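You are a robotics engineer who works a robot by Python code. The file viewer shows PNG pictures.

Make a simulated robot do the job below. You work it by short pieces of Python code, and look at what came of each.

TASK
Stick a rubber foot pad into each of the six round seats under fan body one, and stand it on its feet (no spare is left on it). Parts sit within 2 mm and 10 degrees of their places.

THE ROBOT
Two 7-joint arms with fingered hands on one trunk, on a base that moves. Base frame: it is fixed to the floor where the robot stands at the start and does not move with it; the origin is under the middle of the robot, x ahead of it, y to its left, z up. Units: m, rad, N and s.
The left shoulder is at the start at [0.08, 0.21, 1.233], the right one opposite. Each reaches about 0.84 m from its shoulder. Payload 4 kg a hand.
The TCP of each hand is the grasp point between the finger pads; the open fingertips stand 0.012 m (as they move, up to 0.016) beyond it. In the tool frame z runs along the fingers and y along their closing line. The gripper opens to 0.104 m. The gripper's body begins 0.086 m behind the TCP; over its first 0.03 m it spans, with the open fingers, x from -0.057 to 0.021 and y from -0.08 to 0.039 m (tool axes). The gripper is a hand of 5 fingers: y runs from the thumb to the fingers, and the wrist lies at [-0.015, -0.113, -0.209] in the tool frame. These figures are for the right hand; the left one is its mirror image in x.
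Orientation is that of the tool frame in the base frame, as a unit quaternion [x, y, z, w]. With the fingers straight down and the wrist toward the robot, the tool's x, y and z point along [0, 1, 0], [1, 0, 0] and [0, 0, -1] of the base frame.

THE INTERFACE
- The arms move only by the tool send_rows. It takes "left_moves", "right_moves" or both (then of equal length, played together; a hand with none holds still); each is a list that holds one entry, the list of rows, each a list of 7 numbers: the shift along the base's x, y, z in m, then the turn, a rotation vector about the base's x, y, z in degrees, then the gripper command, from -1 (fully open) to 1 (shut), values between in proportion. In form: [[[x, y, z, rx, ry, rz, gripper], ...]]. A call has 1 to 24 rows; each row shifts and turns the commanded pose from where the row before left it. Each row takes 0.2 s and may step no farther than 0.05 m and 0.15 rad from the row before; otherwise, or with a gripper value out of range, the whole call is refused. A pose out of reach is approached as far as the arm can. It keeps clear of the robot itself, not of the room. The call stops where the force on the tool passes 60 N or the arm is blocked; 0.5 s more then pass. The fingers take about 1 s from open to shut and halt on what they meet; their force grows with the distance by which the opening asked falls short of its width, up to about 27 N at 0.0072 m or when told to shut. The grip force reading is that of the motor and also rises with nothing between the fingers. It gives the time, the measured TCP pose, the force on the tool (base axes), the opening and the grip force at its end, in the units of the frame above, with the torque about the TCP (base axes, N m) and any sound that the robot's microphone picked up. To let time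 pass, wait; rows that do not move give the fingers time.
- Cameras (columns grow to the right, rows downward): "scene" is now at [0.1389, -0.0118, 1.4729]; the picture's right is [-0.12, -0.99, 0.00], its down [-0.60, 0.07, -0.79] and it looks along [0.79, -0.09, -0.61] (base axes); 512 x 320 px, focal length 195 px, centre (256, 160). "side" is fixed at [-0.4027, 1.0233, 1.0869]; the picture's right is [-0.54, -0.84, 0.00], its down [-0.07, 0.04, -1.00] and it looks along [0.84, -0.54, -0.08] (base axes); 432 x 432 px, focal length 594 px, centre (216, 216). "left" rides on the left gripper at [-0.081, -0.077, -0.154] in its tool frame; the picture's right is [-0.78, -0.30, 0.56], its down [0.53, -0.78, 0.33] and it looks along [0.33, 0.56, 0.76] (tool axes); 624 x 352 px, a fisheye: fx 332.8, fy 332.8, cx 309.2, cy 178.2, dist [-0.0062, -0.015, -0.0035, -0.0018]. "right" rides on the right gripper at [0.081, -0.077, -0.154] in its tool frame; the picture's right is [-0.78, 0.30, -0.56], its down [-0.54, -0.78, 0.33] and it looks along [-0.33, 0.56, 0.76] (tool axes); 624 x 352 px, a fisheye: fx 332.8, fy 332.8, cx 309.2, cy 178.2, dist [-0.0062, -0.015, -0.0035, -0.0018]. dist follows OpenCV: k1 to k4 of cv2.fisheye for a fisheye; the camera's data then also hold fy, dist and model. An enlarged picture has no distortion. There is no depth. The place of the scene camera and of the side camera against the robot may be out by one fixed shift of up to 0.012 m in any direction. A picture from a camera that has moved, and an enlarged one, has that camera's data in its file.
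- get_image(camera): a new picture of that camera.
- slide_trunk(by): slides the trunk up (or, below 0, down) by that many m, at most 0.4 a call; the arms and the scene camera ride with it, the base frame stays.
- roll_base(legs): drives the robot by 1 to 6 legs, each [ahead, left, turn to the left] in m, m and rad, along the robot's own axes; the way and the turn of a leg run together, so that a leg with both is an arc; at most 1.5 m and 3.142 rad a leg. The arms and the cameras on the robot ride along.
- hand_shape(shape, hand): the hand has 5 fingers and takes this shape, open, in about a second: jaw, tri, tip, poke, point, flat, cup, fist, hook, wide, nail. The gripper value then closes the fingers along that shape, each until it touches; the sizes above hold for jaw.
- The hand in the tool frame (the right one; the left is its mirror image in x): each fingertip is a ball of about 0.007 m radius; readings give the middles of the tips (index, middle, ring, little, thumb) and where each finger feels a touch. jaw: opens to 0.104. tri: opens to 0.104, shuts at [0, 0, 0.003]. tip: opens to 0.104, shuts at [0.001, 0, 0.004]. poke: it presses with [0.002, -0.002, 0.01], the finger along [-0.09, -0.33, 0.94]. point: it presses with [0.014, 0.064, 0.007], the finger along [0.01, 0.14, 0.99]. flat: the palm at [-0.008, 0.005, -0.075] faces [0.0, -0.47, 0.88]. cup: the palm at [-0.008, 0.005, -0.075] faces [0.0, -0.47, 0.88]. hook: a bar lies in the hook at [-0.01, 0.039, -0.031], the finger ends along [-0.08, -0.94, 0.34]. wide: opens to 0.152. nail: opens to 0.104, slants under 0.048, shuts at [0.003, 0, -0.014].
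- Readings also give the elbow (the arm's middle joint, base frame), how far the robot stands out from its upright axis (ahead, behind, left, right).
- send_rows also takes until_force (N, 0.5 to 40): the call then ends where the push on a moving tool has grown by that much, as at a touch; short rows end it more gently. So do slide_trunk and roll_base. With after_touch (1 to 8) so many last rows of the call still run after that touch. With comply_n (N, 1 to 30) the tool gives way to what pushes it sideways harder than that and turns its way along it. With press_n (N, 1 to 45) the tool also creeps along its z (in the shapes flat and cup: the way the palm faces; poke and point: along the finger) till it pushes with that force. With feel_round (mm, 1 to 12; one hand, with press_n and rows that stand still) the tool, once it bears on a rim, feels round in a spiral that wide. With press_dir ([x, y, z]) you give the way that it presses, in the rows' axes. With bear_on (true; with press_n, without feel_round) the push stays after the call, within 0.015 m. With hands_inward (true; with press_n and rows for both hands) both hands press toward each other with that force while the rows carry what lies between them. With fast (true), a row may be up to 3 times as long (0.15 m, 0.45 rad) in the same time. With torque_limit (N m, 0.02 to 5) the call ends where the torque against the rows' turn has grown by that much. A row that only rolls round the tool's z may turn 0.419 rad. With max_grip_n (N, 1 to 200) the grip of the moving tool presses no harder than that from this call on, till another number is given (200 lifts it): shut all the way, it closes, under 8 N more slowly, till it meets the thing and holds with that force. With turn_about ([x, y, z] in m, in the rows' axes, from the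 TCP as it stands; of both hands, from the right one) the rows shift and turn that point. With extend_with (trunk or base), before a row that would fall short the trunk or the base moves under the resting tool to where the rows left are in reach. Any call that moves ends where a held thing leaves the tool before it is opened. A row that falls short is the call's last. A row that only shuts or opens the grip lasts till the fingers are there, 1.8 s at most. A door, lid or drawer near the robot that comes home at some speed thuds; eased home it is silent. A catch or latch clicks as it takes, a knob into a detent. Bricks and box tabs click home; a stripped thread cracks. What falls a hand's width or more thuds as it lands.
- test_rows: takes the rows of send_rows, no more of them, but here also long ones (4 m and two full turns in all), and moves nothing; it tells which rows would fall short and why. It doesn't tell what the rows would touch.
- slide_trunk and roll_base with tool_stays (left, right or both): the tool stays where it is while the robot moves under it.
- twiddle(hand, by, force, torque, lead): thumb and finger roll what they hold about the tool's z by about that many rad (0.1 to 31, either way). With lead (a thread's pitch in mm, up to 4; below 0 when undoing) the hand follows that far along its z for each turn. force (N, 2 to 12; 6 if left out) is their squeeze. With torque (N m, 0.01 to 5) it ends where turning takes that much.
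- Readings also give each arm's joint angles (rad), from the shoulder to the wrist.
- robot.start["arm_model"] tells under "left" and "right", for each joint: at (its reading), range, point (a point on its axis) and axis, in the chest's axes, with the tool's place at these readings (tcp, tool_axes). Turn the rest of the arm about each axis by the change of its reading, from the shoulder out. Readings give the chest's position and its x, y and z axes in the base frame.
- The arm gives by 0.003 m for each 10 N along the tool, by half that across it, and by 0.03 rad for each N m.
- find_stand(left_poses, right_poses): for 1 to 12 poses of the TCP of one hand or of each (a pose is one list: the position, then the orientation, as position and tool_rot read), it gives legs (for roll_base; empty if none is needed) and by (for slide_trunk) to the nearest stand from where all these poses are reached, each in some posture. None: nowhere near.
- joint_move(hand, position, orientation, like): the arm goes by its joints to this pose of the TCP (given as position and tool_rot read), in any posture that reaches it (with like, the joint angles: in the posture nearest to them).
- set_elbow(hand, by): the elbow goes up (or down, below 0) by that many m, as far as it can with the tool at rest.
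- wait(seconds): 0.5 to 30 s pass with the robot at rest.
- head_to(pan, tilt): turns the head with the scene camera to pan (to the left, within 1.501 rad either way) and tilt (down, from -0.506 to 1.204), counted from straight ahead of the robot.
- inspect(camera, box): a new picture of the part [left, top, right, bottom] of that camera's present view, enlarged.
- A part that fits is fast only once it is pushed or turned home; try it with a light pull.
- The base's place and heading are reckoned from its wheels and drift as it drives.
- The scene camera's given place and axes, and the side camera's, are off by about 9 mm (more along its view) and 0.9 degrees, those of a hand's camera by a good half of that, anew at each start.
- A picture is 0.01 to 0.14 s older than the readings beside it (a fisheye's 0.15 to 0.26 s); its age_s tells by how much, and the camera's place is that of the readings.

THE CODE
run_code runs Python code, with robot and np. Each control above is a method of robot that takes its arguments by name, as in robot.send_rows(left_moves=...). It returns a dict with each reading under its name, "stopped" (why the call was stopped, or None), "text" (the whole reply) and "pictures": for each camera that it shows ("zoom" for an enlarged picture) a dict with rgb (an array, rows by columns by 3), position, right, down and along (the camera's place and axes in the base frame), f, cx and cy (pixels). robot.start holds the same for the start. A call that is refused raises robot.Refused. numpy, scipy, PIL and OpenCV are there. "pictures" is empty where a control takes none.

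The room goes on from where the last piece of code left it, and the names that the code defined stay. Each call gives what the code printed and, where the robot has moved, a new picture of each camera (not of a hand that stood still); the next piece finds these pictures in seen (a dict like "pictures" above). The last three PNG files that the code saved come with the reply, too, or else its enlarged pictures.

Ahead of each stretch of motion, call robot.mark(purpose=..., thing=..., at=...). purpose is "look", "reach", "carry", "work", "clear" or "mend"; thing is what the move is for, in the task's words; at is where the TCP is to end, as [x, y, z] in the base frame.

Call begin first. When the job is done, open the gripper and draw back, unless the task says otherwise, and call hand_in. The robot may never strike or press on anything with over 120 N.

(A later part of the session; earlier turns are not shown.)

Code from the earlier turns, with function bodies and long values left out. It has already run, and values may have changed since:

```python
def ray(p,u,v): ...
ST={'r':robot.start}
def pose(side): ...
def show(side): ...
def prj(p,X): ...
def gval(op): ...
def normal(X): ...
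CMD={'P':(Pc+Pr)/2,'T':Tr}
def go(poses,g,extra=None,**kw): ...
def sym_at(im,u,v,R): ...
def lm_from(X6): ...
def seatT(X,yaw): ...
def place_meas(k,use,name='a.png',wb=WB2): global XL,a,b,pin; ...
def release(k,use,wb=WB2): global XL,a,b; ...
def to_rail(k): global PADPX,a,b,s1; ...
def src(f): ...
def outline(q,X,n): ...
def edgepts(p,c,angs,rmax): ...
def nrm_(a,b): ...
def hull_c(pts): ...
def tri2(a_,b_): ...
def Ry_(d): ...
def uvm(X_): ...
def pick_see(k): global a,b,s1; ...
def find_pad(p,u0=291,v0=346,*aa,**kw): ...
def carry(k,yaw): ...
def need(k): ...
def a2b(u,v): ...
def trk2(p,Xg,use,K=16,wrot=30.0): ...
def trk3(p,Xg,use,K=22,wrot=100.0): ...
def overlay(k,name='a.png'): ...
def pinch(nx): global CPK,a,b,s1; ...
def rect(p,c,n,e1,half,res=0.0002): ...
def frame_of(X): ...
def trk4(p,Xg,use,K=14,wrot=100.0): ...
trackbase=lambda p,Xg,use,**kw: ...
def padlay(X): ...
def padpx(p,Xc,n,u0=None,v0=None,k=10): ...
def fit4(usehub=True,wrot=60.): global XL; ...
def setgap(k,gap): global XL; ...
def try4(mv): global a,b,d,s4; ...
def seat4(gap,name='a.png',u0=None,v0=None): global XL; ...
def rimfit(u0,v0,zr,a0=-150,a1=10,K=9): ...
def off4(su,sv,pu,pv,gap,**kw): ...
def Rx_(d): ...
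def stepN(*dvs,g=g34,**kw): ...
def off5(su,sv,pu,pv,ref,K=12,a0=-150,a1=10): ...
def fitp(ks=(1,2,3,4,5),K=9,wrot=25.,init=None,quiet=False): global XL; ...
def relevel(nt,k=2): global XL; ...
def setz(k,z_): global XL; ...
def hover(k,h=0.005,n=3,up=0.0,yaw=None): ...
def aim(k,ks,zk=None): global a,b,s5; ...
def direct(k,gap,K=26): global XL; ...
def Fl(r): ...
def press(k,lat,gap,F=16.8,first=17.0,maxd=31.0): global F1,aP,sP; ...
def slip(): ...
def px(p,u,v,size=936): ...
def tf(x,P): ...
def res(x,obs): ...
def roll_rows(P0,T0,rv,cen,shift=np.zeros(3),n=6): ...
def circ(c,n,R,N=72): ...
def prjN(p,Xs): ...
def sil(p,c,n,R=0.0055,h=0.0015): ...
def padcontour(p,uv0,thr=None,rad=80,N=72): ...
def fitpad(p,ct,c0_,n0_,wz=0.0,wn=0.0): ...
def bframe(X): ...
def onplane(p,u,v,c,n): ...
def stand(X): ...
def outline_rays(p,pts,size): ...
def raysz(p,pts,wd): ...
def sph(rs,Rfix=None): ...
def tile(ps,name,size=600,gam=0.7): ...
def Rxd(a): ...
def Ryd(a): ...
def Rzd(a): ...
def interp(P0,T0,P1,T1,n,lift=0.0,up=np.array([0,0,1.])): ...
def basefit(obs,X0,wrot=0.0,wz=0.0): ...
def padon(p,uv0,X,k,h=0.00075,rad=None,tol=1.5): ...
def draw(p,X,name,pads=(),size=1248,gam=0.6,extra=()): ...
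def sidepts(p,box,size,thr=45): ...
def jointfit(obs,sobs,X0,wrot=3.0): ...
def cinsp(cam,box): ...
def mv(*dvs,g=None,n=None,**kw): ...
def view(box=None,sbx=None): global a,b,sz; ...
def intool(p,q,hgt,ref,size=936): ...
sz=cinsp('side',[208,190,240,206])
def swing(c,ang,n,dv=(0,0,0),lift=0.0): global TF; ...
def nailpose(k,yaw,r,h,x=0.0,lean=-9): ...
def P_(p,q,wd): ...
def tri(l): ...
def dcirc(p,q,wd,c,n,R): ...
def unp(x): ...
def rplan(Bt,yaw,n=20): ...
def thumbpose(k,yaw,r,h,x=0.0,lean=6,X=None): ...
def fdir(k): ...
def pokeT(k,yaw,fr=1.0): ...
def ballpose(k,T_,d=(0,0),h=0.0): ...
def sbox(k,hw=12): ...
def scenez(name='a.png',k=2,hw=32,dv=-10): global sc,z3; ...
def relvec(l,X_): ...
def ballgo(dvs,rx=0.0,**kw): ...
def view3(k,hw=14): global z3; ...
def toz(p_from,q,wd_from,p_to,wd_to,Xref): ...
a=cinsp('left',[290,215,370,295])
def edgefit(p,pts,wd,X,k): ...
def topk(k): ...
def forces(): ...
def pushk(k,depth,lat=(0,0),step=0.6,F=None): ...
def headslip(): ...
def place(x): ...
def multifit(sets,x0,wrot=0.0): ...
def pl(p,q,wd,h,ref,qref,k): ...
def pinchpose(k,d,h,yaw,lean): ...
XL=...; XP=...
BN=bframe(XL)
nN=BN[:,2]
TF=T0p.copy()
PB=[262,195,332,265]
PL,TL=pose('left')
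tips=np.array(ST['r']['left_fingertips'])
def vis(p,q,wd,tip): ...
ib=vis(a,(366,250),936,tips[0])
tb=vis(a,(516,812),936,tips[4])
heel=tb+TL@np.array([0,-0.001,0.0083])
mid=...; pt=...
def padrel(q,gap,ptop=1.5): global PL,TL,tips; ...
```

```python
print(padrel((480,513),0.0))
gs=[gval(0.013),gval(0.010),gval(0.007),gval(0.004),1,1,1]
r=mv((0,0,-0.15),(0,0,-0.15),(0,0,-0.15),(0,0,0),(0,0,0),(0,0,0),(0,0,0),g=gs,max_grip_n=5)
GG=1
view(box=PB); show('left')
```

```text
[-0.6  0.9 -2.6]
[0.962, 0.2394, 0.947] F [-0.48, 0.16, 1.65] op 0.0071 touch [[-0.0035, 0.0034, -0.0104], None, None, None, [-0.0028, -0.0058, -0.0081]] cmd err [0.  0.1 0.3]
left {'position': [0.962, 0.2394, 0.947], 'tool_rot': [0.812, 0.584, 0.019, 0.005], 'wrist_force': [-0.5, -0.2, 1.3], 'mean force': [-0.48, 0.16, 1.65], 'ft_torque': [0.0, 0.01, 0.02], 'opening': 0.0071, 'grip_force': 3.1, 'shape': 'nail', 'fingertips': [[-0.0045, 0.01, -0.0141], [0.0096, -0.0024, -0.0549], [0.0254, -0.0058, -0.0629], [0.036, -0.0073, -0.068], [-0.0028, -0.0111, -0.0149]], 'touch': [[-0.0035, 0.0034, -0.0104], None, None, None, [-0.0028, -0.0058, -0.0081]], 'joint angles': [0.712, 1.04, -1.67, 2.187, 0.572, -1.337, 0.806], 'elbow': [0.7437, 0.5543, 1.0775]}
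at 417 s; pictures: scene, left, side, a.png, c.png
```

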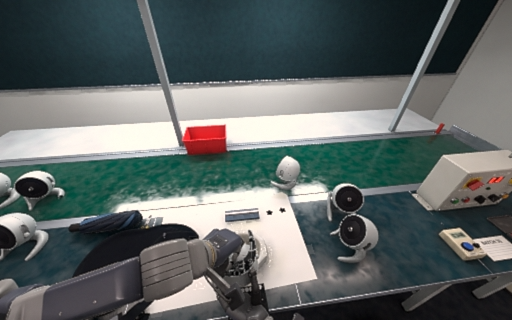

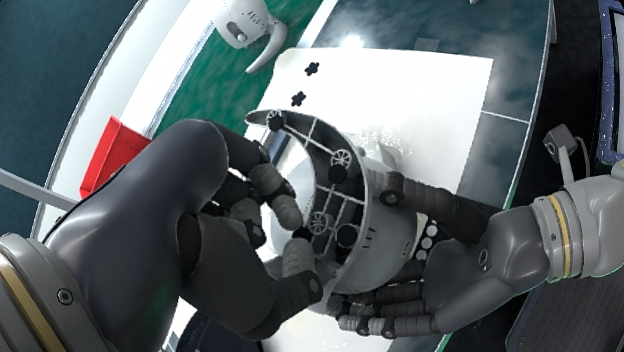

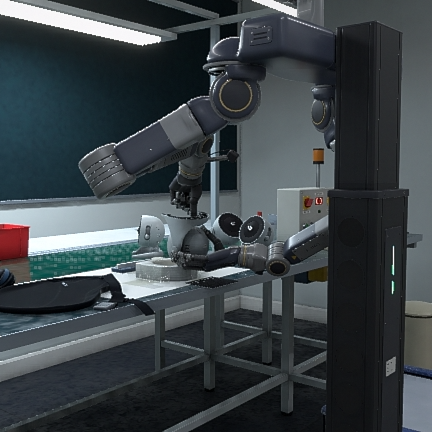

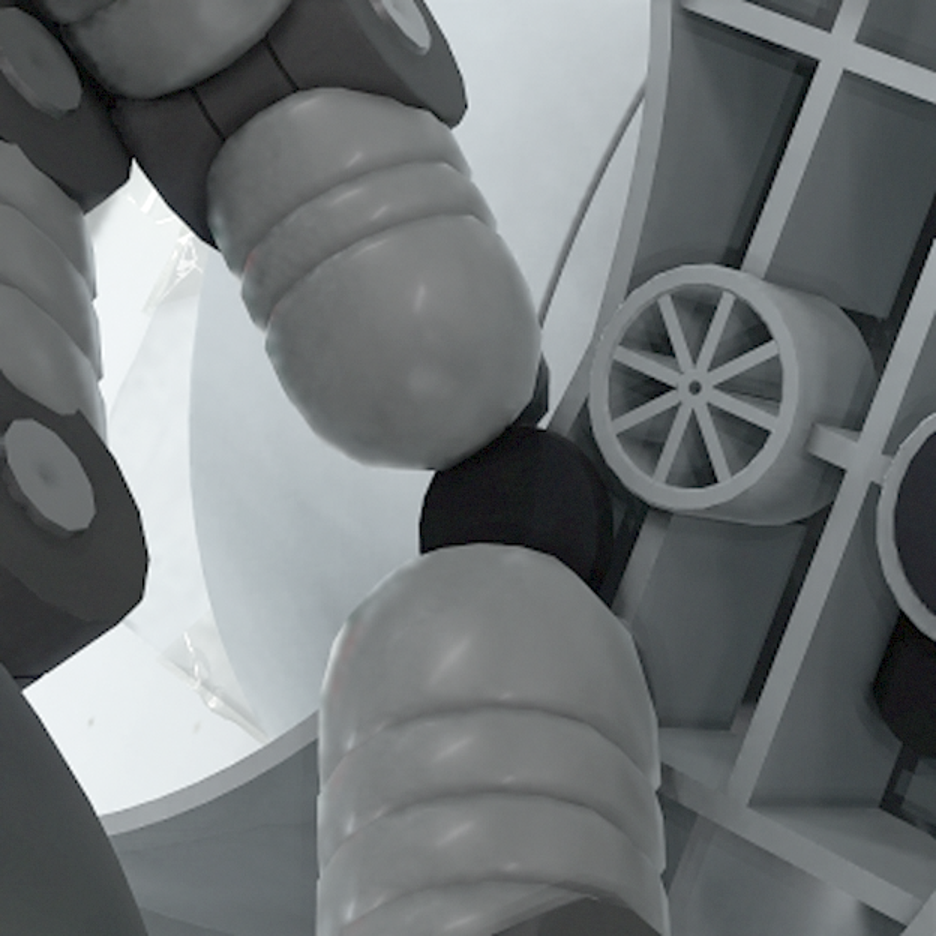

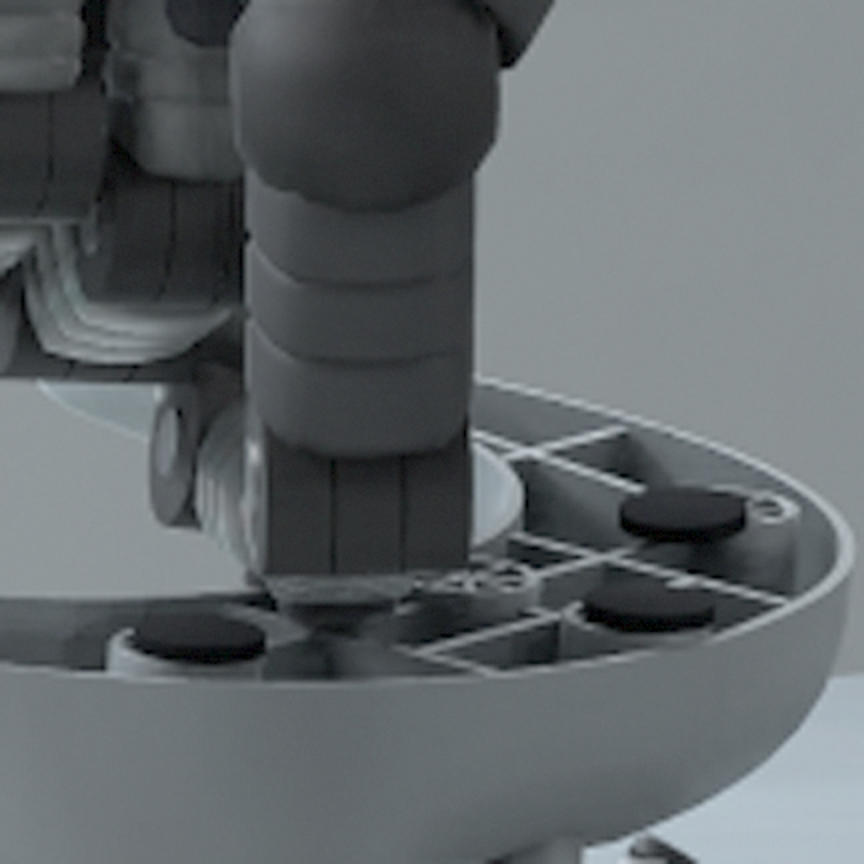

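```python
mv((0,0,-0.4),(0,0,-0.5),(0,0,-0.7),(0,0,-1.0),(0,0,-1.3),(0,0,-1.3),(0,0,-0.8))
view(box=PB); show('left')
```

```text
[0.96, 0.2383, 0.9526] F [-0.17, -0.38, -0.07] op 0.0069 touch [[-0.004, 0.0044, -0.0104], None, None, None, [-0.0039, -0.0058, -0.0079]] cmd err [-1.5 -0.4  0.4]
left {'position': [0.96, 0.2383, 0.9526], 'tool_rot': [0.813, 0.582, 0.019, 0.006], 'wrist_force': [0.7, -0.4, 0.4], 'mean force': [-0.17, -0.38, -0.07], 'ft_torque': [-0.03, 0.0, 0.01], 'opening': 0.0069, 'grip_force': 3.3, 'shape': 'nail', 'fingertips': [[-0.0045, 0.01, -0.0141], [0.0092, -0.0031, -0.0538], [0.0257, -0.0066, -0.0619], [0.0367, -0.0079, -0.0672], [-0.0027, -0.0106, -0.0163]], 'touch': [[-0.004, 0.0044, -0.0104], None, None, None, [-0.0039, -0.0058, -0.0079]], 'joint angles': [0.705, 1.047, -1.653, 2.196, 0.588, -1.353, 0.808], 'elbow': [0.7434, 0.556, 1.0784]}
at 419 s; pictures: scene, left, side, a.png, c.png
```

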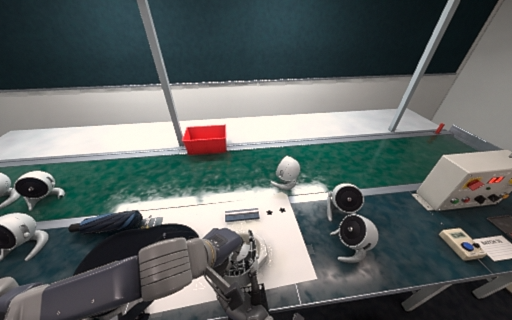

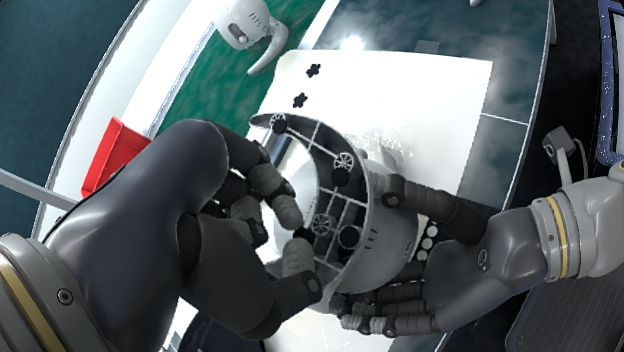

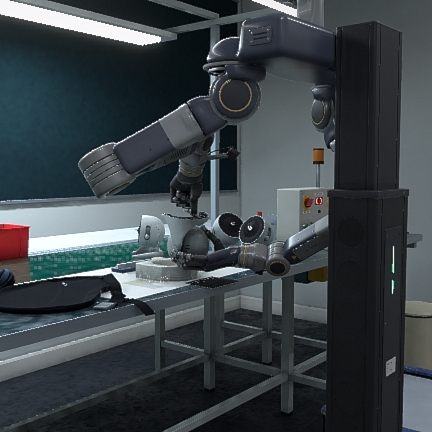

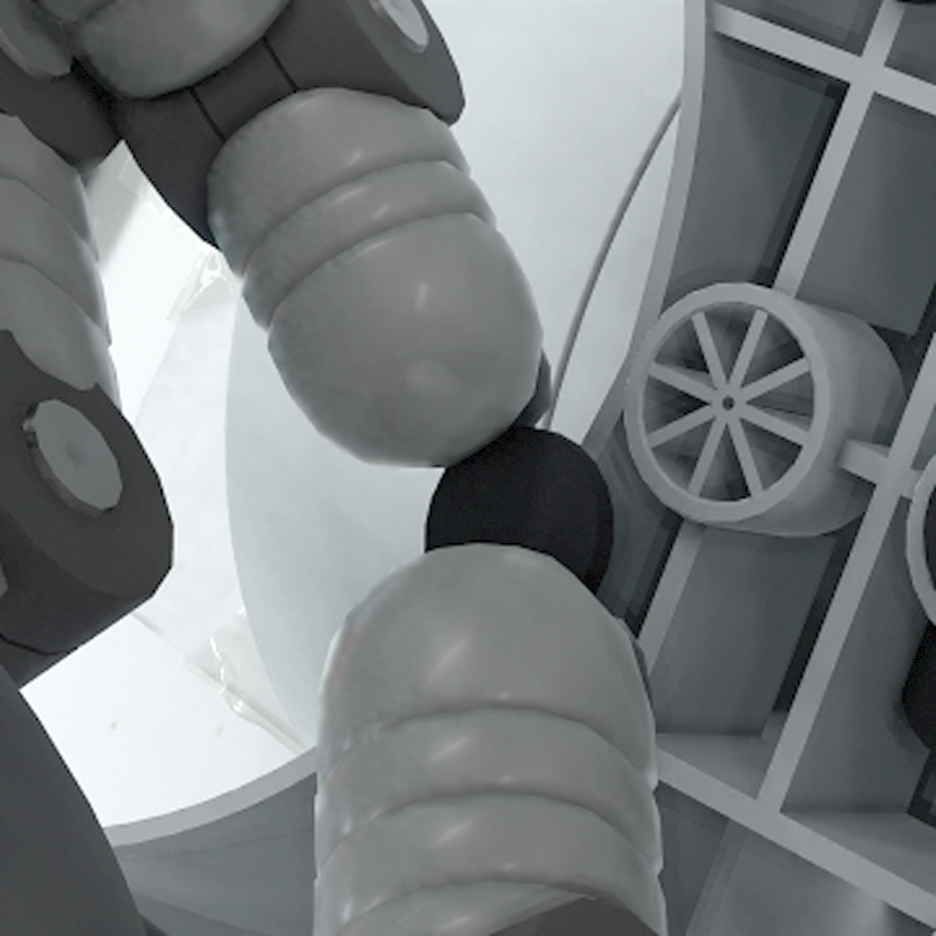

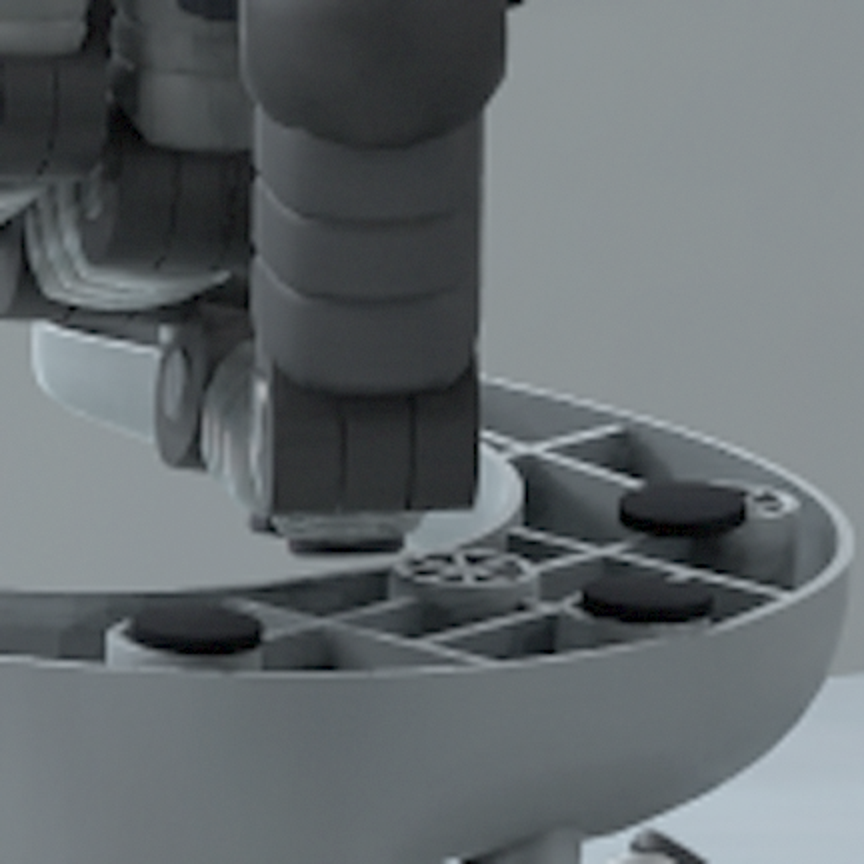

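```python
PL,TL=pose('left')
PADT=(onplane(a,*px(a,519,535),PL+TL@np.array([0,0,-0.0085]),TL[:,2])-PL)@TL; print('pad in tool',np.round(PADT*1e3,1))
tb=vis(a,(486,714),936,np.array(ST['r']['left_fingertips'][4])); print('thumb',np.round((tb-PL)@TL*1e3,1))
NB=np.array([-0.003,-0.0058,-0.0072])          # thumb nail's lowest front point
hgt=4.9-1.1                                    # nail over the rim plane now, from the lift
hubw=onplane(a,*px(a,728,403),PL+TL@NB-nN*hgt*1e-3,nN)
padw=PL+TL@PADT; dv=(hubw-padw)@TF*1e3; print('hub from pad',np.round(dv,1))
c0=CMD['P']+CMD['T']@PADT; T0_=CMD['T']; ps=[]
for f in (0.08,0.3,0.6,0.85,1.0):
    T_=T0_@Rxd(-6.5*f); ps.append((c0+TF@np.array([dv[0]*f,dv[1]*f,1.0*f])*1e-3-T_@PADT,T_))
robot.mark(purpose='carry',thing='foot pad 2 (onto its seat)',at=[float(x) for x in ps[-1][0]-nN*0.003])
r=go(ps,1); print(r['stopped'])
PB=[260,180,350,270]
view(box=PB); show('left')
```

```text
pad in tool [-0.6 -1.7 -8.5]
thumb [ -0.3 -13.4 -16.4]
hub from pad [-12.1   1.9   4.6]
None
[0.9595, 0.2255, 0.9524] F [-0.34, 0.22, 0.24] op 0.0065 touch [[-0.0035, 0.0042, -0.0098], None, None, None, [-0.0036, -0.0062, -0.0088]] cmd err [-1.7  0.3 -0. ]
left {'position': [0.9595, 0.2255, 0.9524], 'tool_rot': [0.811, 0.581, 0.054, 0.048], 'wrist_force': [0.2, -0.7, -0.4], 'mean force': [-0.34, 0.22, 0.24], 'ft_torque': [-0.01, 0.03, -0.02], 'opening': 0.0065, 'grip_force': 3.3, 'shape': 'nail', 'fingertips': [[-0.0045, 0.01, -0.0141], [0.0092, -0.0031, -0.0538], [0.0257, -0.0066, -0.0619], [0.0367, -0.0079, -0.0672], [-0.0019, -0.0106, -0.0146]], 'touch': [[-0.0035, 0.0042, -0.0098], None, None, None, [-0.0036, -0.0062, -0.0088]], 'joint angles': [0.742, 0.986, -1.749, 2.244, 0.394, -1.293, 0.857], 'elbow': [0.732, 0.5518, 1.0658]}
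at 421 s; pictures: scene, left, side, a.png, c.png
```

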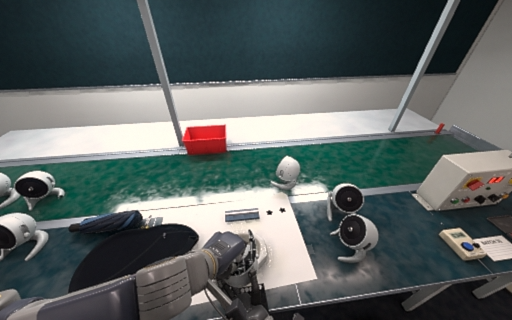

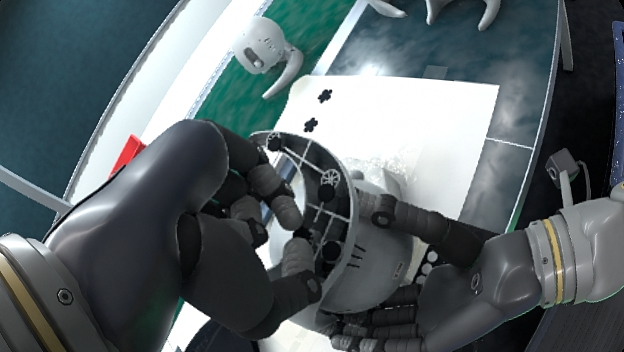

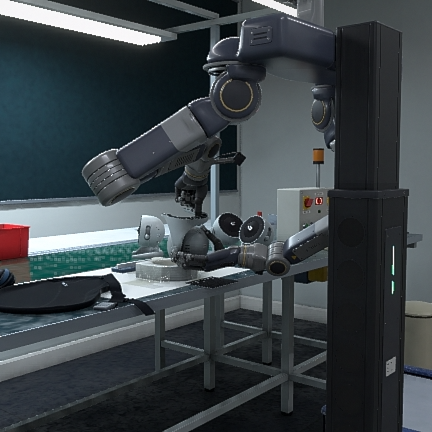

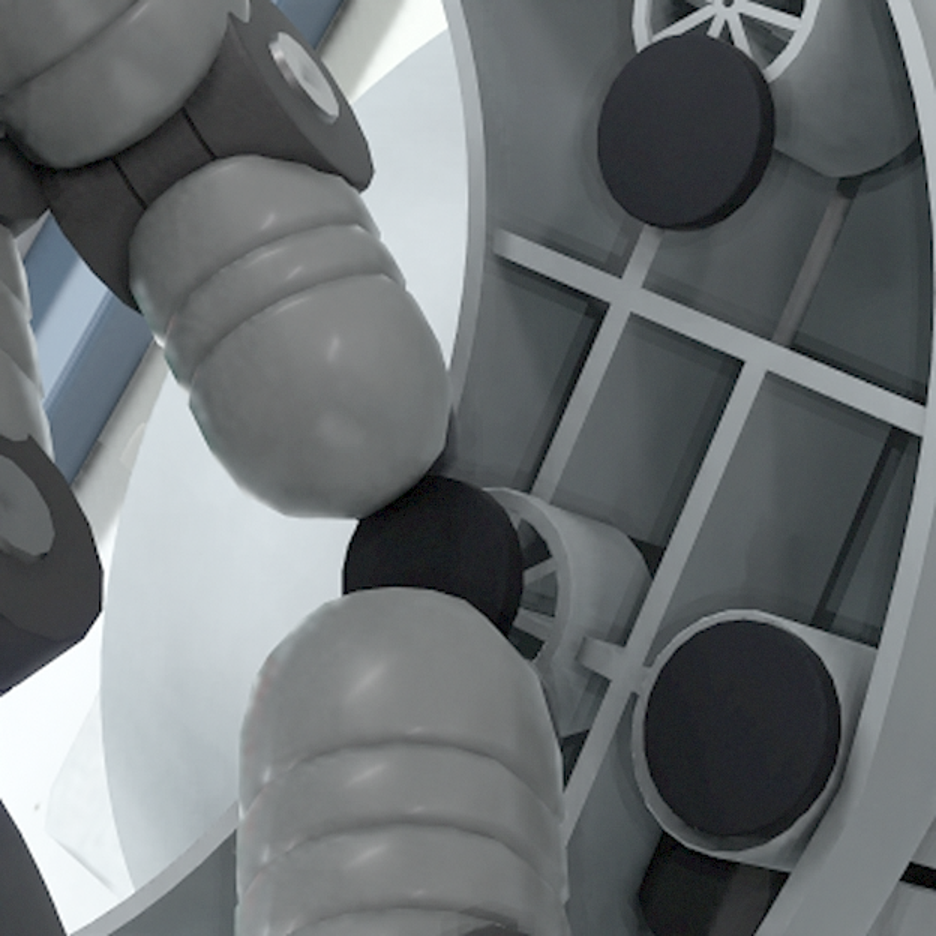

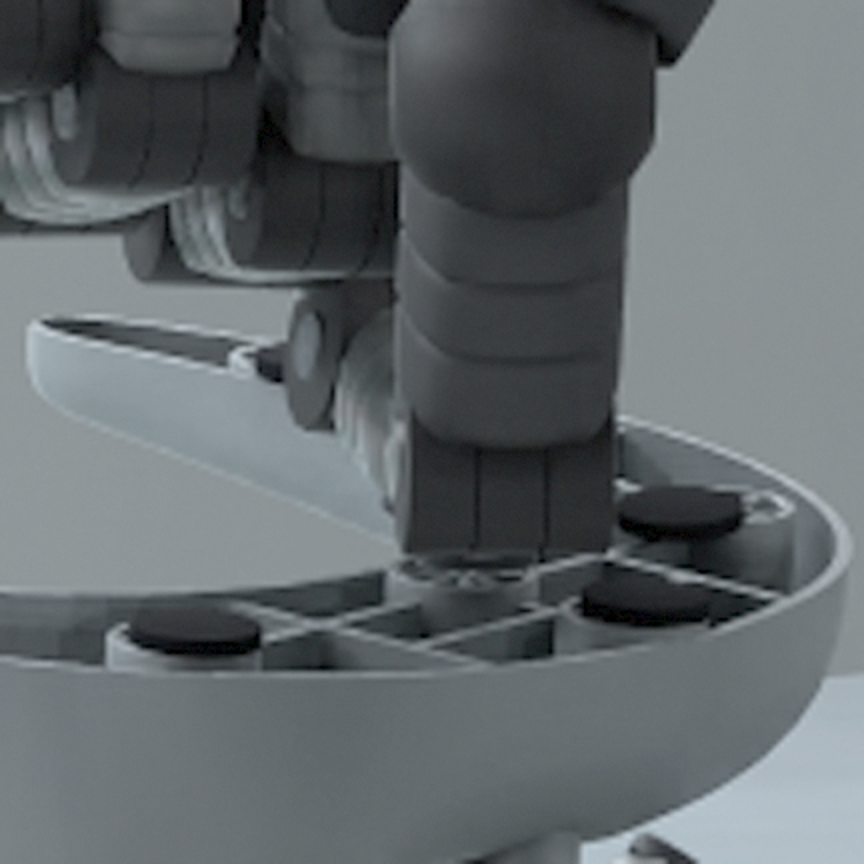

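```python
import inspect as _I
import dis
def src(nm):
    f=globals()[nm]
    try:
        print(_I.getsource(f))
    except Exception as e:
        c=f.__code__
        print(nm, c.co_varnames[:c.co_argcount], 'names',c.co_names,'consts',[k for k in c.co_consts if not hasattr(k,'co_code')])
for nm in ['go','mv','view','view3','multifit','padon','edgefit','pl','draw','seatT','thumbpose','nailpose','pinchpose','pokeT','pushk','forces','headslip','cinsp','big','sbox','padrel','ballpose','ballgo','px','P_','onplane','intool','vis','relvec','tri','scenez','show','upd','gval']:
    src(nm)
```

```text
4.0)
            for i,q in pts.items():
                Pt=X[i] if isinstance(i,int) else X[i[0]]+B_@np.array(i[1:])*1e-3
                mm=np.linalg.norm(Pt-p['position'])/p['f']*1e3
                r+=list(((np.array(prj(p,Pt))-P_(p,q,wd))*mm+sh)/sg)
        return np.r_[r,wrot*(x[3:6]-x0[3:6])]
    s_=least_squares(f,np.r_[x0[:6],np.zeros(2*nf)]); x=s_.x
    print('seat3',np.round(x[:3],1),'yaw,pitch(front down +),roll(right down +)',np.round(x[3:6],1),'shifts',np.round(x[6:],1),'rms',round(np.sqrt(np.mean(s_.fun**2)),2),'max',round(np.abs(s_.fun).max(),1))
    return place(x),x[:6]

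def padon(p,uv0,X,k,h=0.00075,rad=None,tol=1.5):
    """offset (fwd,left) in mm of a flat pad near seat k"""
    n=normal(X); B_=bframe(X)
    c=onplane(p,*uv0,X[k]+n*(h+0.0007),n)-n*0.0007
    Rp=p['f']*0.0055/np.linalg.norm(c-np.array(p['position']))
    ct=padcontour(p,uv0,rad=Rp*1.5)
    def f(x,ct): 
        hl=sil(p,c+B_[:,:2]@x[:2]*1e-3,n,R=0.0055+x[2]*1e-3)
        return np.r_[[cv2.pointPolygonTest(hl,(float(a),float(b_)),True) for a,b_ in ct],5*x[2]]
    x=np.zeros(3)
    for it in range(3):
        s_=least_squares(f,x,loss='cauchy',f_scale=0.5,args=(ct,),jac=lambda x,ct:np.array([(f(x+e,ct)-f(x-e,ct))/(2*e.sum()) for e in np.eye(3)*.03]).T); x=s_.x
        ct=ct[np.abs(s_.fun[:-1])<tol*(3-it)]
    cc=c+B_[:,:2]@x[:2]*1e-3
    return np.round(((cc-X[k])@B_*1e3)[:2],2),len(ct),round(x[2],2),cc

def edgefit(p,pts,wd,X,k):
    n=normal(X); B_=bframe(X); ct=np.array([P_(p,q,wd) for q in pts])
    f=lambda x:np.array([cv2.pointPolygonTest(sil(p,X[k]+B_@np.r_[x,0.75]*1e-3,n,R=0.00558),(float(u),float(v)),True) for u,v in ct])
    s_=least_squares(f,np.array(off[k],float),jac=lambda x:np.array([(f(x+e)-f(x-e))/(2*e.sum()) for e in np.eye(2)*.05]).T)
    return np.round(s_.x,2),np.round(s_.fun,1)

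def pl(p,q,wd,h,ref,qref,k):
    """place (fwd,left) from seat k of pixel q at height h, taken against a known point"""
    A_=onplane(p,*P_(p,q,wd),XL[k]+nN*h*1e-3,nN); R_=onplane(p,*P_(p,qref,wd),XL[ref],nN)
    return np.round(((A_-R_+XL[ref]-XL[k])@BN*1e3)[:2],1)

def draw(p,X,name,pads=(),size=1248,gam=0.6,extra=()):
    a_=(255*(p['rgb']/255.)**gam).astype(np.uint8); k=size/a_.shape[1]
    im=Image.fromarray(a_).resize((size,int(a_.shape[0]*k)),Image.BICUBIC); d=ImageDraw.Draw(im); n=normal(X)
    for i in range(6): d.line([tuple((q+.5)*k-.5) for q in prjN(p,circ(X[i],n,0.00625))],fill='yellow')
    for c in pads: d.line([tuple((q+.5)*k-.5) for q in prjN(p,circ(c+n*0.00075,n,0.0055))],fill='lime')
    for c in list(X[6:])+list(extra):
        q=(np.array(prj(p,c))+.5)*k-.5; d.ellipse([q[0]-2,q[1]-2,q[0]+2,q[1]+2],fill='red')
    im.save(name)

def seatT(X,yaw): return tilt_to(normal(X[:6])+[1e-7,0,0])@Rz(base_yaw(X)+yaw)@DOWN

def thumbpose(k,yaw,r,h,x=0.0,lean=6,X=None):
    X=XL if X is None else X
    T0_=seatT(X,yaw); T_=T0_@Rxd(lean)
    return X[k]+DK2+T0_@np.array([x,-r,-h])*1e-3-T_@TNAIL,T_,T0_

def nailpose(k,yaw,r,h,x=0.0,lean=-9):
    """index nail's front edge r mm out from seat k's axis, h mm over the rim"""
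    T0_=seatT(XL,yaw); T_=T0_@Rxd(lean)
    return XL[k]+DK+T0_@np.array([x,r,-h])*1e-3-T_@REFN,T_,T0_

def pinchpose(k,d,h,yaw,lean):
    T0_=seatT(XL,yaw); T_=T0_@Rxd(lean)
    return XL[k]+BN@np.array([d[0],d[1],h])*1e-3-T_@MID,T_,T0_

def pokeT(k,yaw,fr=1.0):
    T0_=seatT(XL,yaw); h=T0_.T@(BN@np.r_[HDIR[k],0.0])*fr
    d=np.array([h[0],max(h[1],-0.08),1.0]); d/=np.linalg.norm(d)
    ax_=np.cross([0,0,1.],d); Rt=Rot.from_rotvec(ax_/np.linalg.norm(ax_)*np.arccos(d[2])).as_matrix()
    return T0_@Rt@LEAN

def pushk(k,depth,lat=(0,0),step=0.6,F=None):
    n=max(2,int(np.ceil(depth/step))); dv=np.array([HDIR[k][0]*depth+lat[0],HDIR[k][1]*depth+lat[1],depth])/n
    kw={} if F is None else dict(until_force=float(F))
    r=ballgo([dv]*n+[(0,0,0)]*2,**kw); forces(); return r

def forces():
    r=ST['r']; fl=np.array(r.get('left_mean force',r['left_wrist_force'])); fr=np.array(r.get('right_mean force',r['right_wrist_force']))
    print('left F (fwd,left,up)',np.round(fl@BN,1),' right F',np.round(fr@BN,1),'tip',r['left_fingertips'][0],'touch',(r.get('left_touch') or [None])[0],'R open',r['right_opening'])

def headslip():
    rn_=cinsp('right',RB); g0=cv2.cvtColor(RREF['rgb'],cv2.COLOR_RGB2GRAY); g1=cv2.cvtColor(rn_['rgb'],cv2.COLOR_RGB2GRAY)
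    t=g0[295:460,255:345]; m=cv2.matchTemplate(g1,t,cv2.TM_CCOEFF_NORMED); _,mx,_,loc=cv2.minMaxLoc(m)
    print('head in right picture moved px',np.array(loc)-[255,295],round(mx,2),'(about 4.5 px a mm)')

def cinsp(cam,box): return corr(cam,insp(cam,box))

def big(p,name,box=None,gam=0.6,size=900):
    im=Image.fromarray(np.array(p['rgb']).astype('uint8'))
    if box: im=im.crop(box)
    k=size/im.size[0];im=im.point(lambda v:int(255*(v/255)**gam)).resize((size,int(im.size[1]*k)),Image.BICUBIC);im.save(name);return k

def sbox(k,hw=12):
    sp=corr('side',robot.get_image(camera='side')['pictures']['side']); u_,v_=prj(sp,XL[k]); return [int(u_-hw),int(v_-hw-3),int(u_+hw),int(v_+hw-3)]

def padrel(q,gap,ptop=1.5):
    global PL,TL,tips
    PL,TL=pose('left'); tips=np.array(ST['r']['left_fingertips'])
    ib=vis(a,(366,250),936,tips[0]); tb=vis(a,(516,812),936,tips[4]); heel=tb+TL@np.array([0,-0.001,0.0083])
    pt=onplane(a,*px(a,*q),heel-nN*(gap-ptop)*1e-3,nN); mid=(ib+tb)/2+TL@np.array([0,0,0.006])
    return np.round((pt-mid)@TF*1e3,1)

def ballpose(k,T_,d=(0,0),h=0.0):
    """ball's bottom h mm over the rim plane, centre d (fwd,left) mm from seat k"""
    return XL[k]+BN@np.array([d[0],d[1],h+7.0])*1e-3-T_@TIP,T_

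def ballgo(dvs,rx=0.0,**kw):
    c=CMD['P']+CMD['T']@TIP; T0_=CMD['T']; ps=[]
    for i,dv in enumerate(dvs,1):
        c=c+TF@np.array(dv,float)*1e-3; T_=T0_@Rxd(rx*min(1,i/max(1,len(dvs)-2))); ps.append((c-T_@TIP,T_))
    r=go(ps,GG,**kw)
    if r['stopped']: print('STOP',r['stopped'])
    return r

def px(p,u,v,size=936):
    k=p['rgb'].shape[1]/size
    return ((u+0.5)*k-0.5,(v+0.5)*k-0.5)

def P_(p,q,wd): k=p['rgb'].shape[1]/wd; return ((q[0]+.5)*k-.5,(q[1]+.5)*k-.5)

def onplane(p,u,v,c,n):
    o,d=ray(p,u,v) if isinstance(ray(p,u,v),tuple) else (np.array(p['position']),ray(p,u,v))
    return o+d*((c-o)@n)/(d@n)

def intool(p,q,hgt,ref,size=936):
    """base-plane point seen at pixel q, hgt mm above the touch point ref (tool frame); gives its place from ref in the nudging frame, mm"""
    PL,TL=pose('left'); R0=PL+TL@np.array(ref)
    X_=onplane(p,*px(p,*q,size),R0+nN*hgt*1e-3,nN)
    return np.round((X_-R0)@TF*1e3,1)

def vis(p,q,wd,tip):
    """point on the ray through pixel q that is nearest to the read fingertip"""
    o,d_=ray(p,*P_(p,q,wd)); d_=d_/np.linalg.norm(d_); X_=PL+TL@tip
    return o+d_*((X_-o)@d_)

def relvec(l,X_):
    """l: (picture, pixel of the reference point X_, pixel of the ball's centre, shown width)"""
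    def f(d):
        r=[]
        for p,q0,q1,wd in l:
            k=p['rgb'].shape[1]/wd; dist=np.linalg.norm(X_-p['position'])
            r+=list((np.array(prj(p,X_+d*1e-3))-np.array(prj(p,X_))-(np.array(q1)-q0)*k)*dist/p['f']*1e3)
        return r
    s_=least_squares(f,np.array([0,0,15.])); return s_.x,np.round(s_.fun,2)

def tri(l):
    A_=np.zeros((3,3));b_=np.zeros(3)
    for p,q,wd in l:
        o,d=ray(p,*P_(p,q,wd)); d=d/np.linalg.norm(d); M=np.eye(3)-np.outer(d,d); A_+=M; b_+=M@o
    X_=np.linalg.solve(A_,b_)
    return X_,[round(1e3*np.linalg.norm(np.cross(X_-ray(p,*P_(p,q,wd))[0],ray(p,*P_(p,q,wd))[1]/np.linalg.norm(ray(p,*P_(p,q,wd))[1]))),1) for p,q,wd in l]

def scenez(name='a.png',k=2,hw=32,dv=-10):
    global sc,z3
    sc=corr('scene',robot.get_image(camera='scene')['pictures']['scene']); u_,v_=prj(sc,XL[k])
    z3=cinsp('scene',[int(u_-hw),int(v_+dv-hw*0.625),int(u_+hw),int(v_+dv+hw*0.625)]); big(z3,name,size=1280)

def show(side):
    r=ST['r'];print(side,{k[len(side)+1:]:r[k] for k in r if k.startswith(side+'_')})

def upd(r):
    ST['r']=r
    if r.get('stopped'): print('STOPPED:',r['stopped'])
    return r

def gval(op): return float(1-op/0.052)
at 421 s; pictures: none, as the robot has not moved
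```

```python
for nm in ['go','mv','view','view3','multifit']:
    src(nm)
SBX=sbox(2)
view(box=PB)
```

```text
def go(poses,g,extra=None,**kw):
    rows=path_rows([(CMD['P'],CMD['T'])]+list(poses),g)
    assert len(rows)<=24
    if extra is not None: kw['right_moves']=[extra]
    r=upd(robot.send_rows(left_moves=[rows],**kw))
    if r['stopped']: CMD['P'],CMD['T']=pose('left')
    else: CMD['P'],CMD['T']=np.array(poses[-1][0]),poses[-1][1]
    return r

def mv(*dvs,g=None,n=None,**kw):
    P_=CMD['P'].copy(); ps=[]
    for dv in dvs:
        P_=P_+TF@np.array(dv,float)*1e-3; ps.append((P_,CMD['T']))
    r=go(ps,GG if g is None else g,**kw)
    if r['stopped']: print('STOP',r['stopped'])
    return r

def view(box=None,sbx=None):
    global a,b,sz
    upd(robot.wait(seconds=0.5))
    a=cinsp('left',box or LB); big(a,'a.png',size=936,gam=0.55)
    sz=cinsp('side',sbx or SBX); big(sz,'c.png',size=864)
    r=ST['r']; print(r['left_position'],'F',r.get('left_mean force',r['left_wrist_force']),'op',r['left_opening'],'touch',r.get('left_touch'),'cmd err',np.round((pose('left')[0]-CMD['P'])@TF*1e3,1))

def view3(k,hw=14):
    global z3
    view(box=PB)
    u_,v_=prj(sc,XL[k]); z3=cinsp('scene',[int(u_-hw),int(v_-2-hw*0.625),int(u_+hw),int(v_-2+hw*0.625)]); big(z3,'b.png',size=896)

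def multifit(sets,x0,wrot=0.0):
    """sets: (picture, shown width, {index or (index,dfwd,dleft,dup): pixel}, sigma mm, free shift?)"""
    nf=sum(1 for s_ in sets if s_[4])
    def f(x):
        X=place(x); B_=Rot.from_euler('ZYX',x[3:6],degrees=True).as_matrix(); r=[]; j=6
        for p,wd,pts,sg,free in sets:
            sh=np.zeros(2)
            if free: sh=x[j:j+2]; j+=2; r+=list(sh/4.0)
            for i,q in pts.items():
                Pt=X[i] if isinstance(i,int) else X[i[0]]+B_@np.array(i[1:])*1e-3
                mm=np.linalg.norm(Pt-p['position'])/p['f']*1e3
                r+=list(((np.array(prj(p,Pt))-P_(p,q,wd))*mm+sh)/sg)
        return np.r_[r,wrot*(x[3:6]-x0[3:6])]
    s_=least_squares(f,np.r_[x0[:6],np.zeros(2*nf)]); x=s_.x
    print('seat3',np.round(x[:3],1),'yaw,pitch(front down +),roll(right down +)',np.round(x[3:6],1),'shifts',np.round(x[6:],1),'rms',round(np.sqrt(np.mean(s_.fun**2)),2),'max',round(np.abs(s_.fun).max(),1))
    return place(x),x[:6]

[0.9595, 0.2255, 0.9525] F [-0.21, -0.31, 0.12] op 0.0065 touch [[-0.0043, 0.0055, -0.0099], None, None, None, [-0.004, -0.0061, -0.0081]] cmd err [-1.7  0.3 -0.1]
at 422 s; pictures: scene, side, a.png, c.png
```

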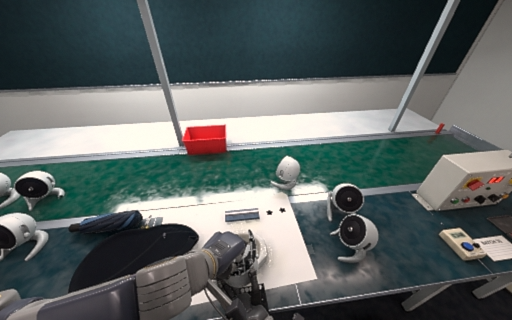

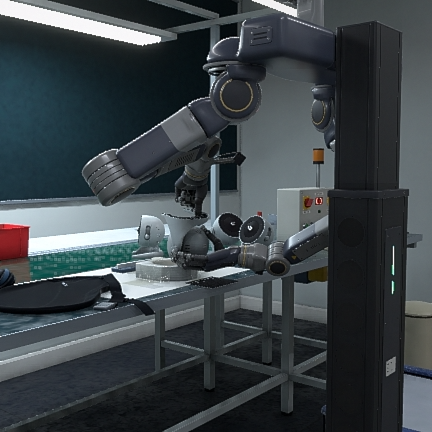

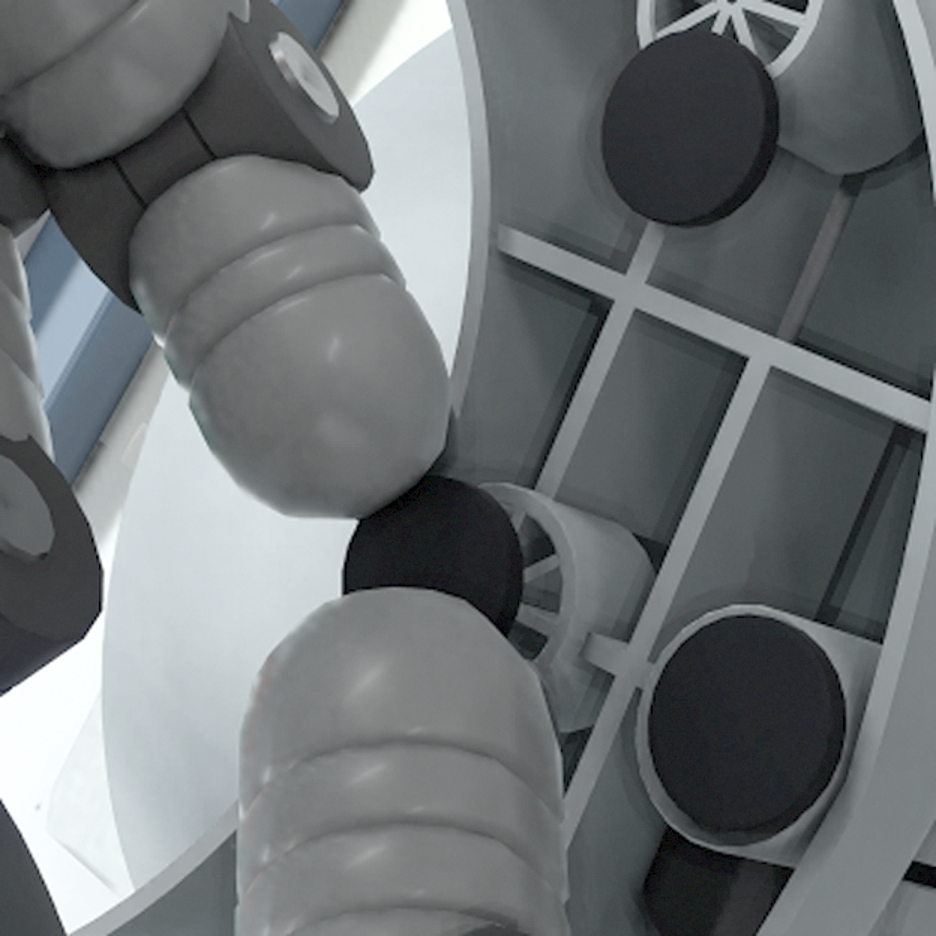

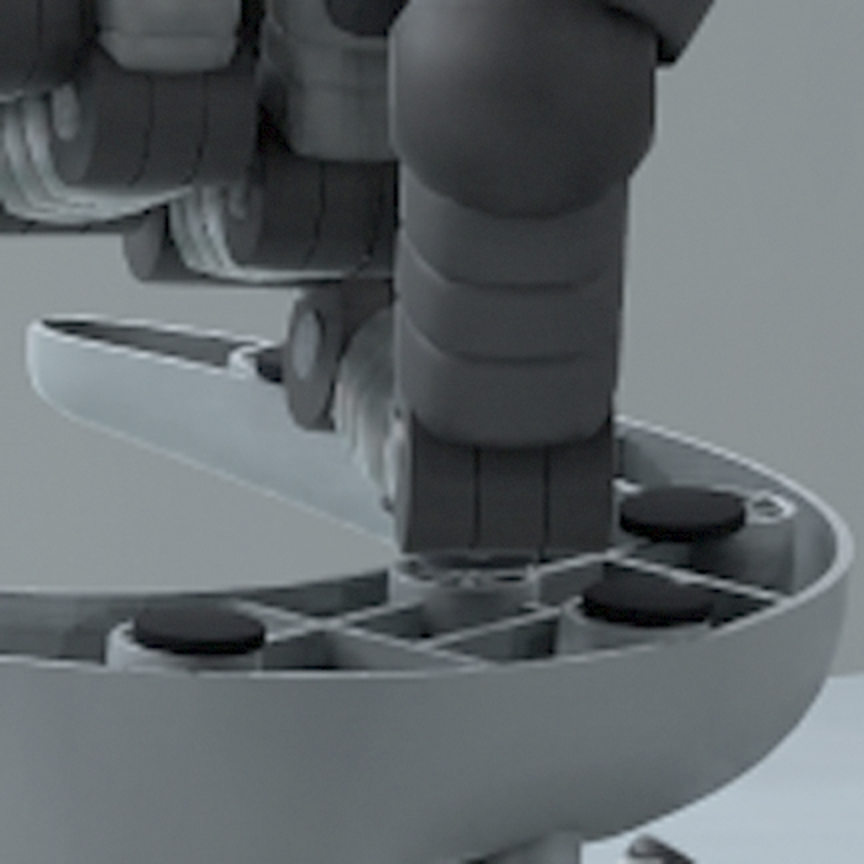

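```python
Xa,xa=multifit([(a,936,{7:(627,294),10:(759,356),9:(632,665),(3,-0.68,-0.28,1.5):(741,722)},0.2,False)],XP,wrot=1.0)
print(np.round((Xa-XL)[2]@BN*1e3,2))
PL,TL=pose('left'); pc=PL+TL@PADT
draw(a,Xa,'a.png',pads=[pc-normal(Xa)*0.00075],size=936)
print('pad centre from seat2 (fwd,left,up)',np.round((pc-Xa[2])@BN*1e3,2),' TF',np.round((pc-Xa[2])@TF*1e3,2))
nb=PL+TL@NB; print('nail',np.round((nb-Xa[2])@TF*1e3,2))
for h in (1.5,2.5,3.5,4.5):
    print(h, edgefit(a,[(343,575),(348,545),(360,520),(440,476),(480,484),(508,515),(523,560),(520,605)],936,Xa+nN*h*1e-3,2))
```

```text
seat3 [964.3 -83.6 951.5] yaw,pitch(front down +),roll(right down +) [21.9 -9.4 -5.2] shifts [] rms 0.57 max 1.0
[ 2.93 -1.14 -3.81]
pad centre from seat2 (fwd,left,up) [-1.92  1.06  6.6 ]  TF [-0.49 -2.19 -6.59]
nail [-2.91 -6.29 -5.4 ]
1.5 (array([2.49, 0.1 ]), array([-0.9, -1.7, -1.3,  1.2, -1.4,  0.7, -0.7, -2.9]))
2.5 (array([1.75, 0.04]), array([-0.5, -1.4, -1.2,  1.1, -1.4,  0.8, -0.4, -2.4]))
3.5 (array([ 1.02, -0.02]), array([-0.1, -1.1, -1. ,  1.1, -1.5,  0.9, -0.1, -1.9]))
4.5 (array([ 0.29, -0.08]), array([ 0.3, -0.8, -0.8,  1. , -1.6,  1. ,  0.1, -1.4]))
at 422 s; pictures: a.png
```

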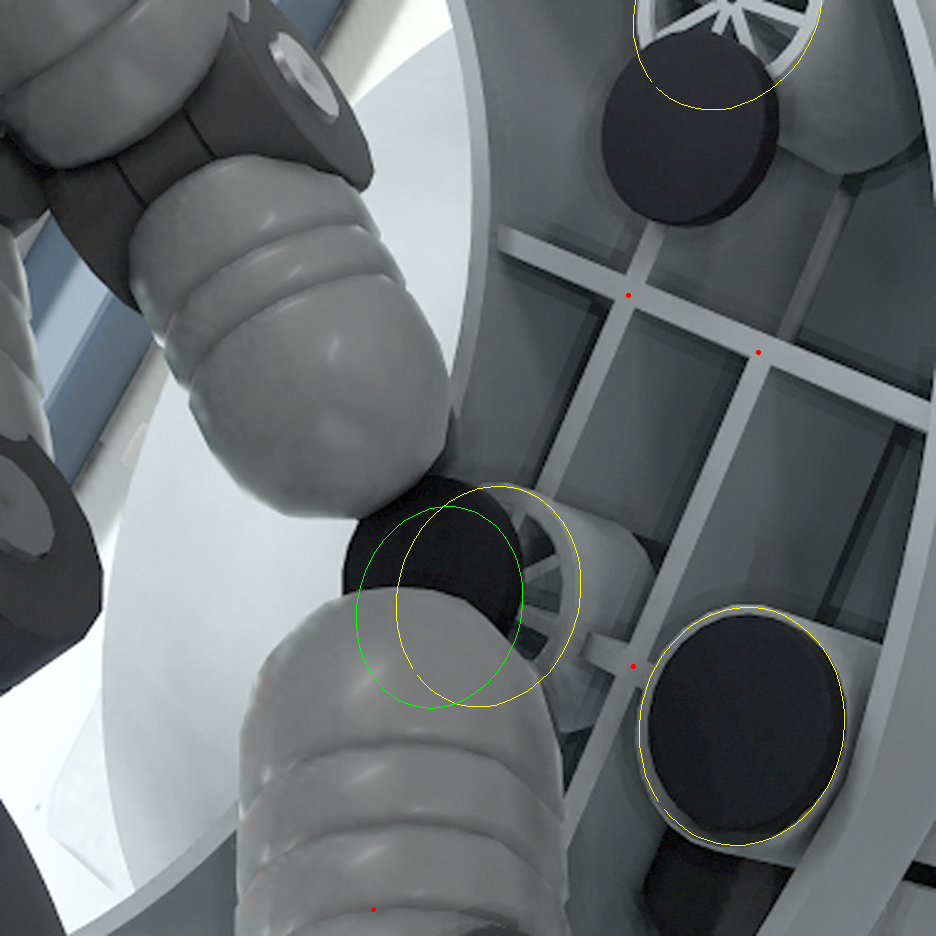

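```python
robot.mark(purpose='carry',thing='rubber foot pad',at=list(map(float,CMD['P']+TF[:,2]*0.003)))
mv((0,0,0.7),(0,0,0.7),(0,0,0.5),(0,0,0),until_force=0.8)
view(box=PB)
```

```text
[0.9605, 0.2253, 0.9511] F [0.0, -0.08, -0.03] op 0.0065 touch [[-0.0041, 0.0045, -0.0092], None, None, None, [-0.0044, -0.0057, -0.0085]] cmd err [-1.6  1.1 -0.4]
at 423 s; pictures: scene, side, a.png, c.png
```

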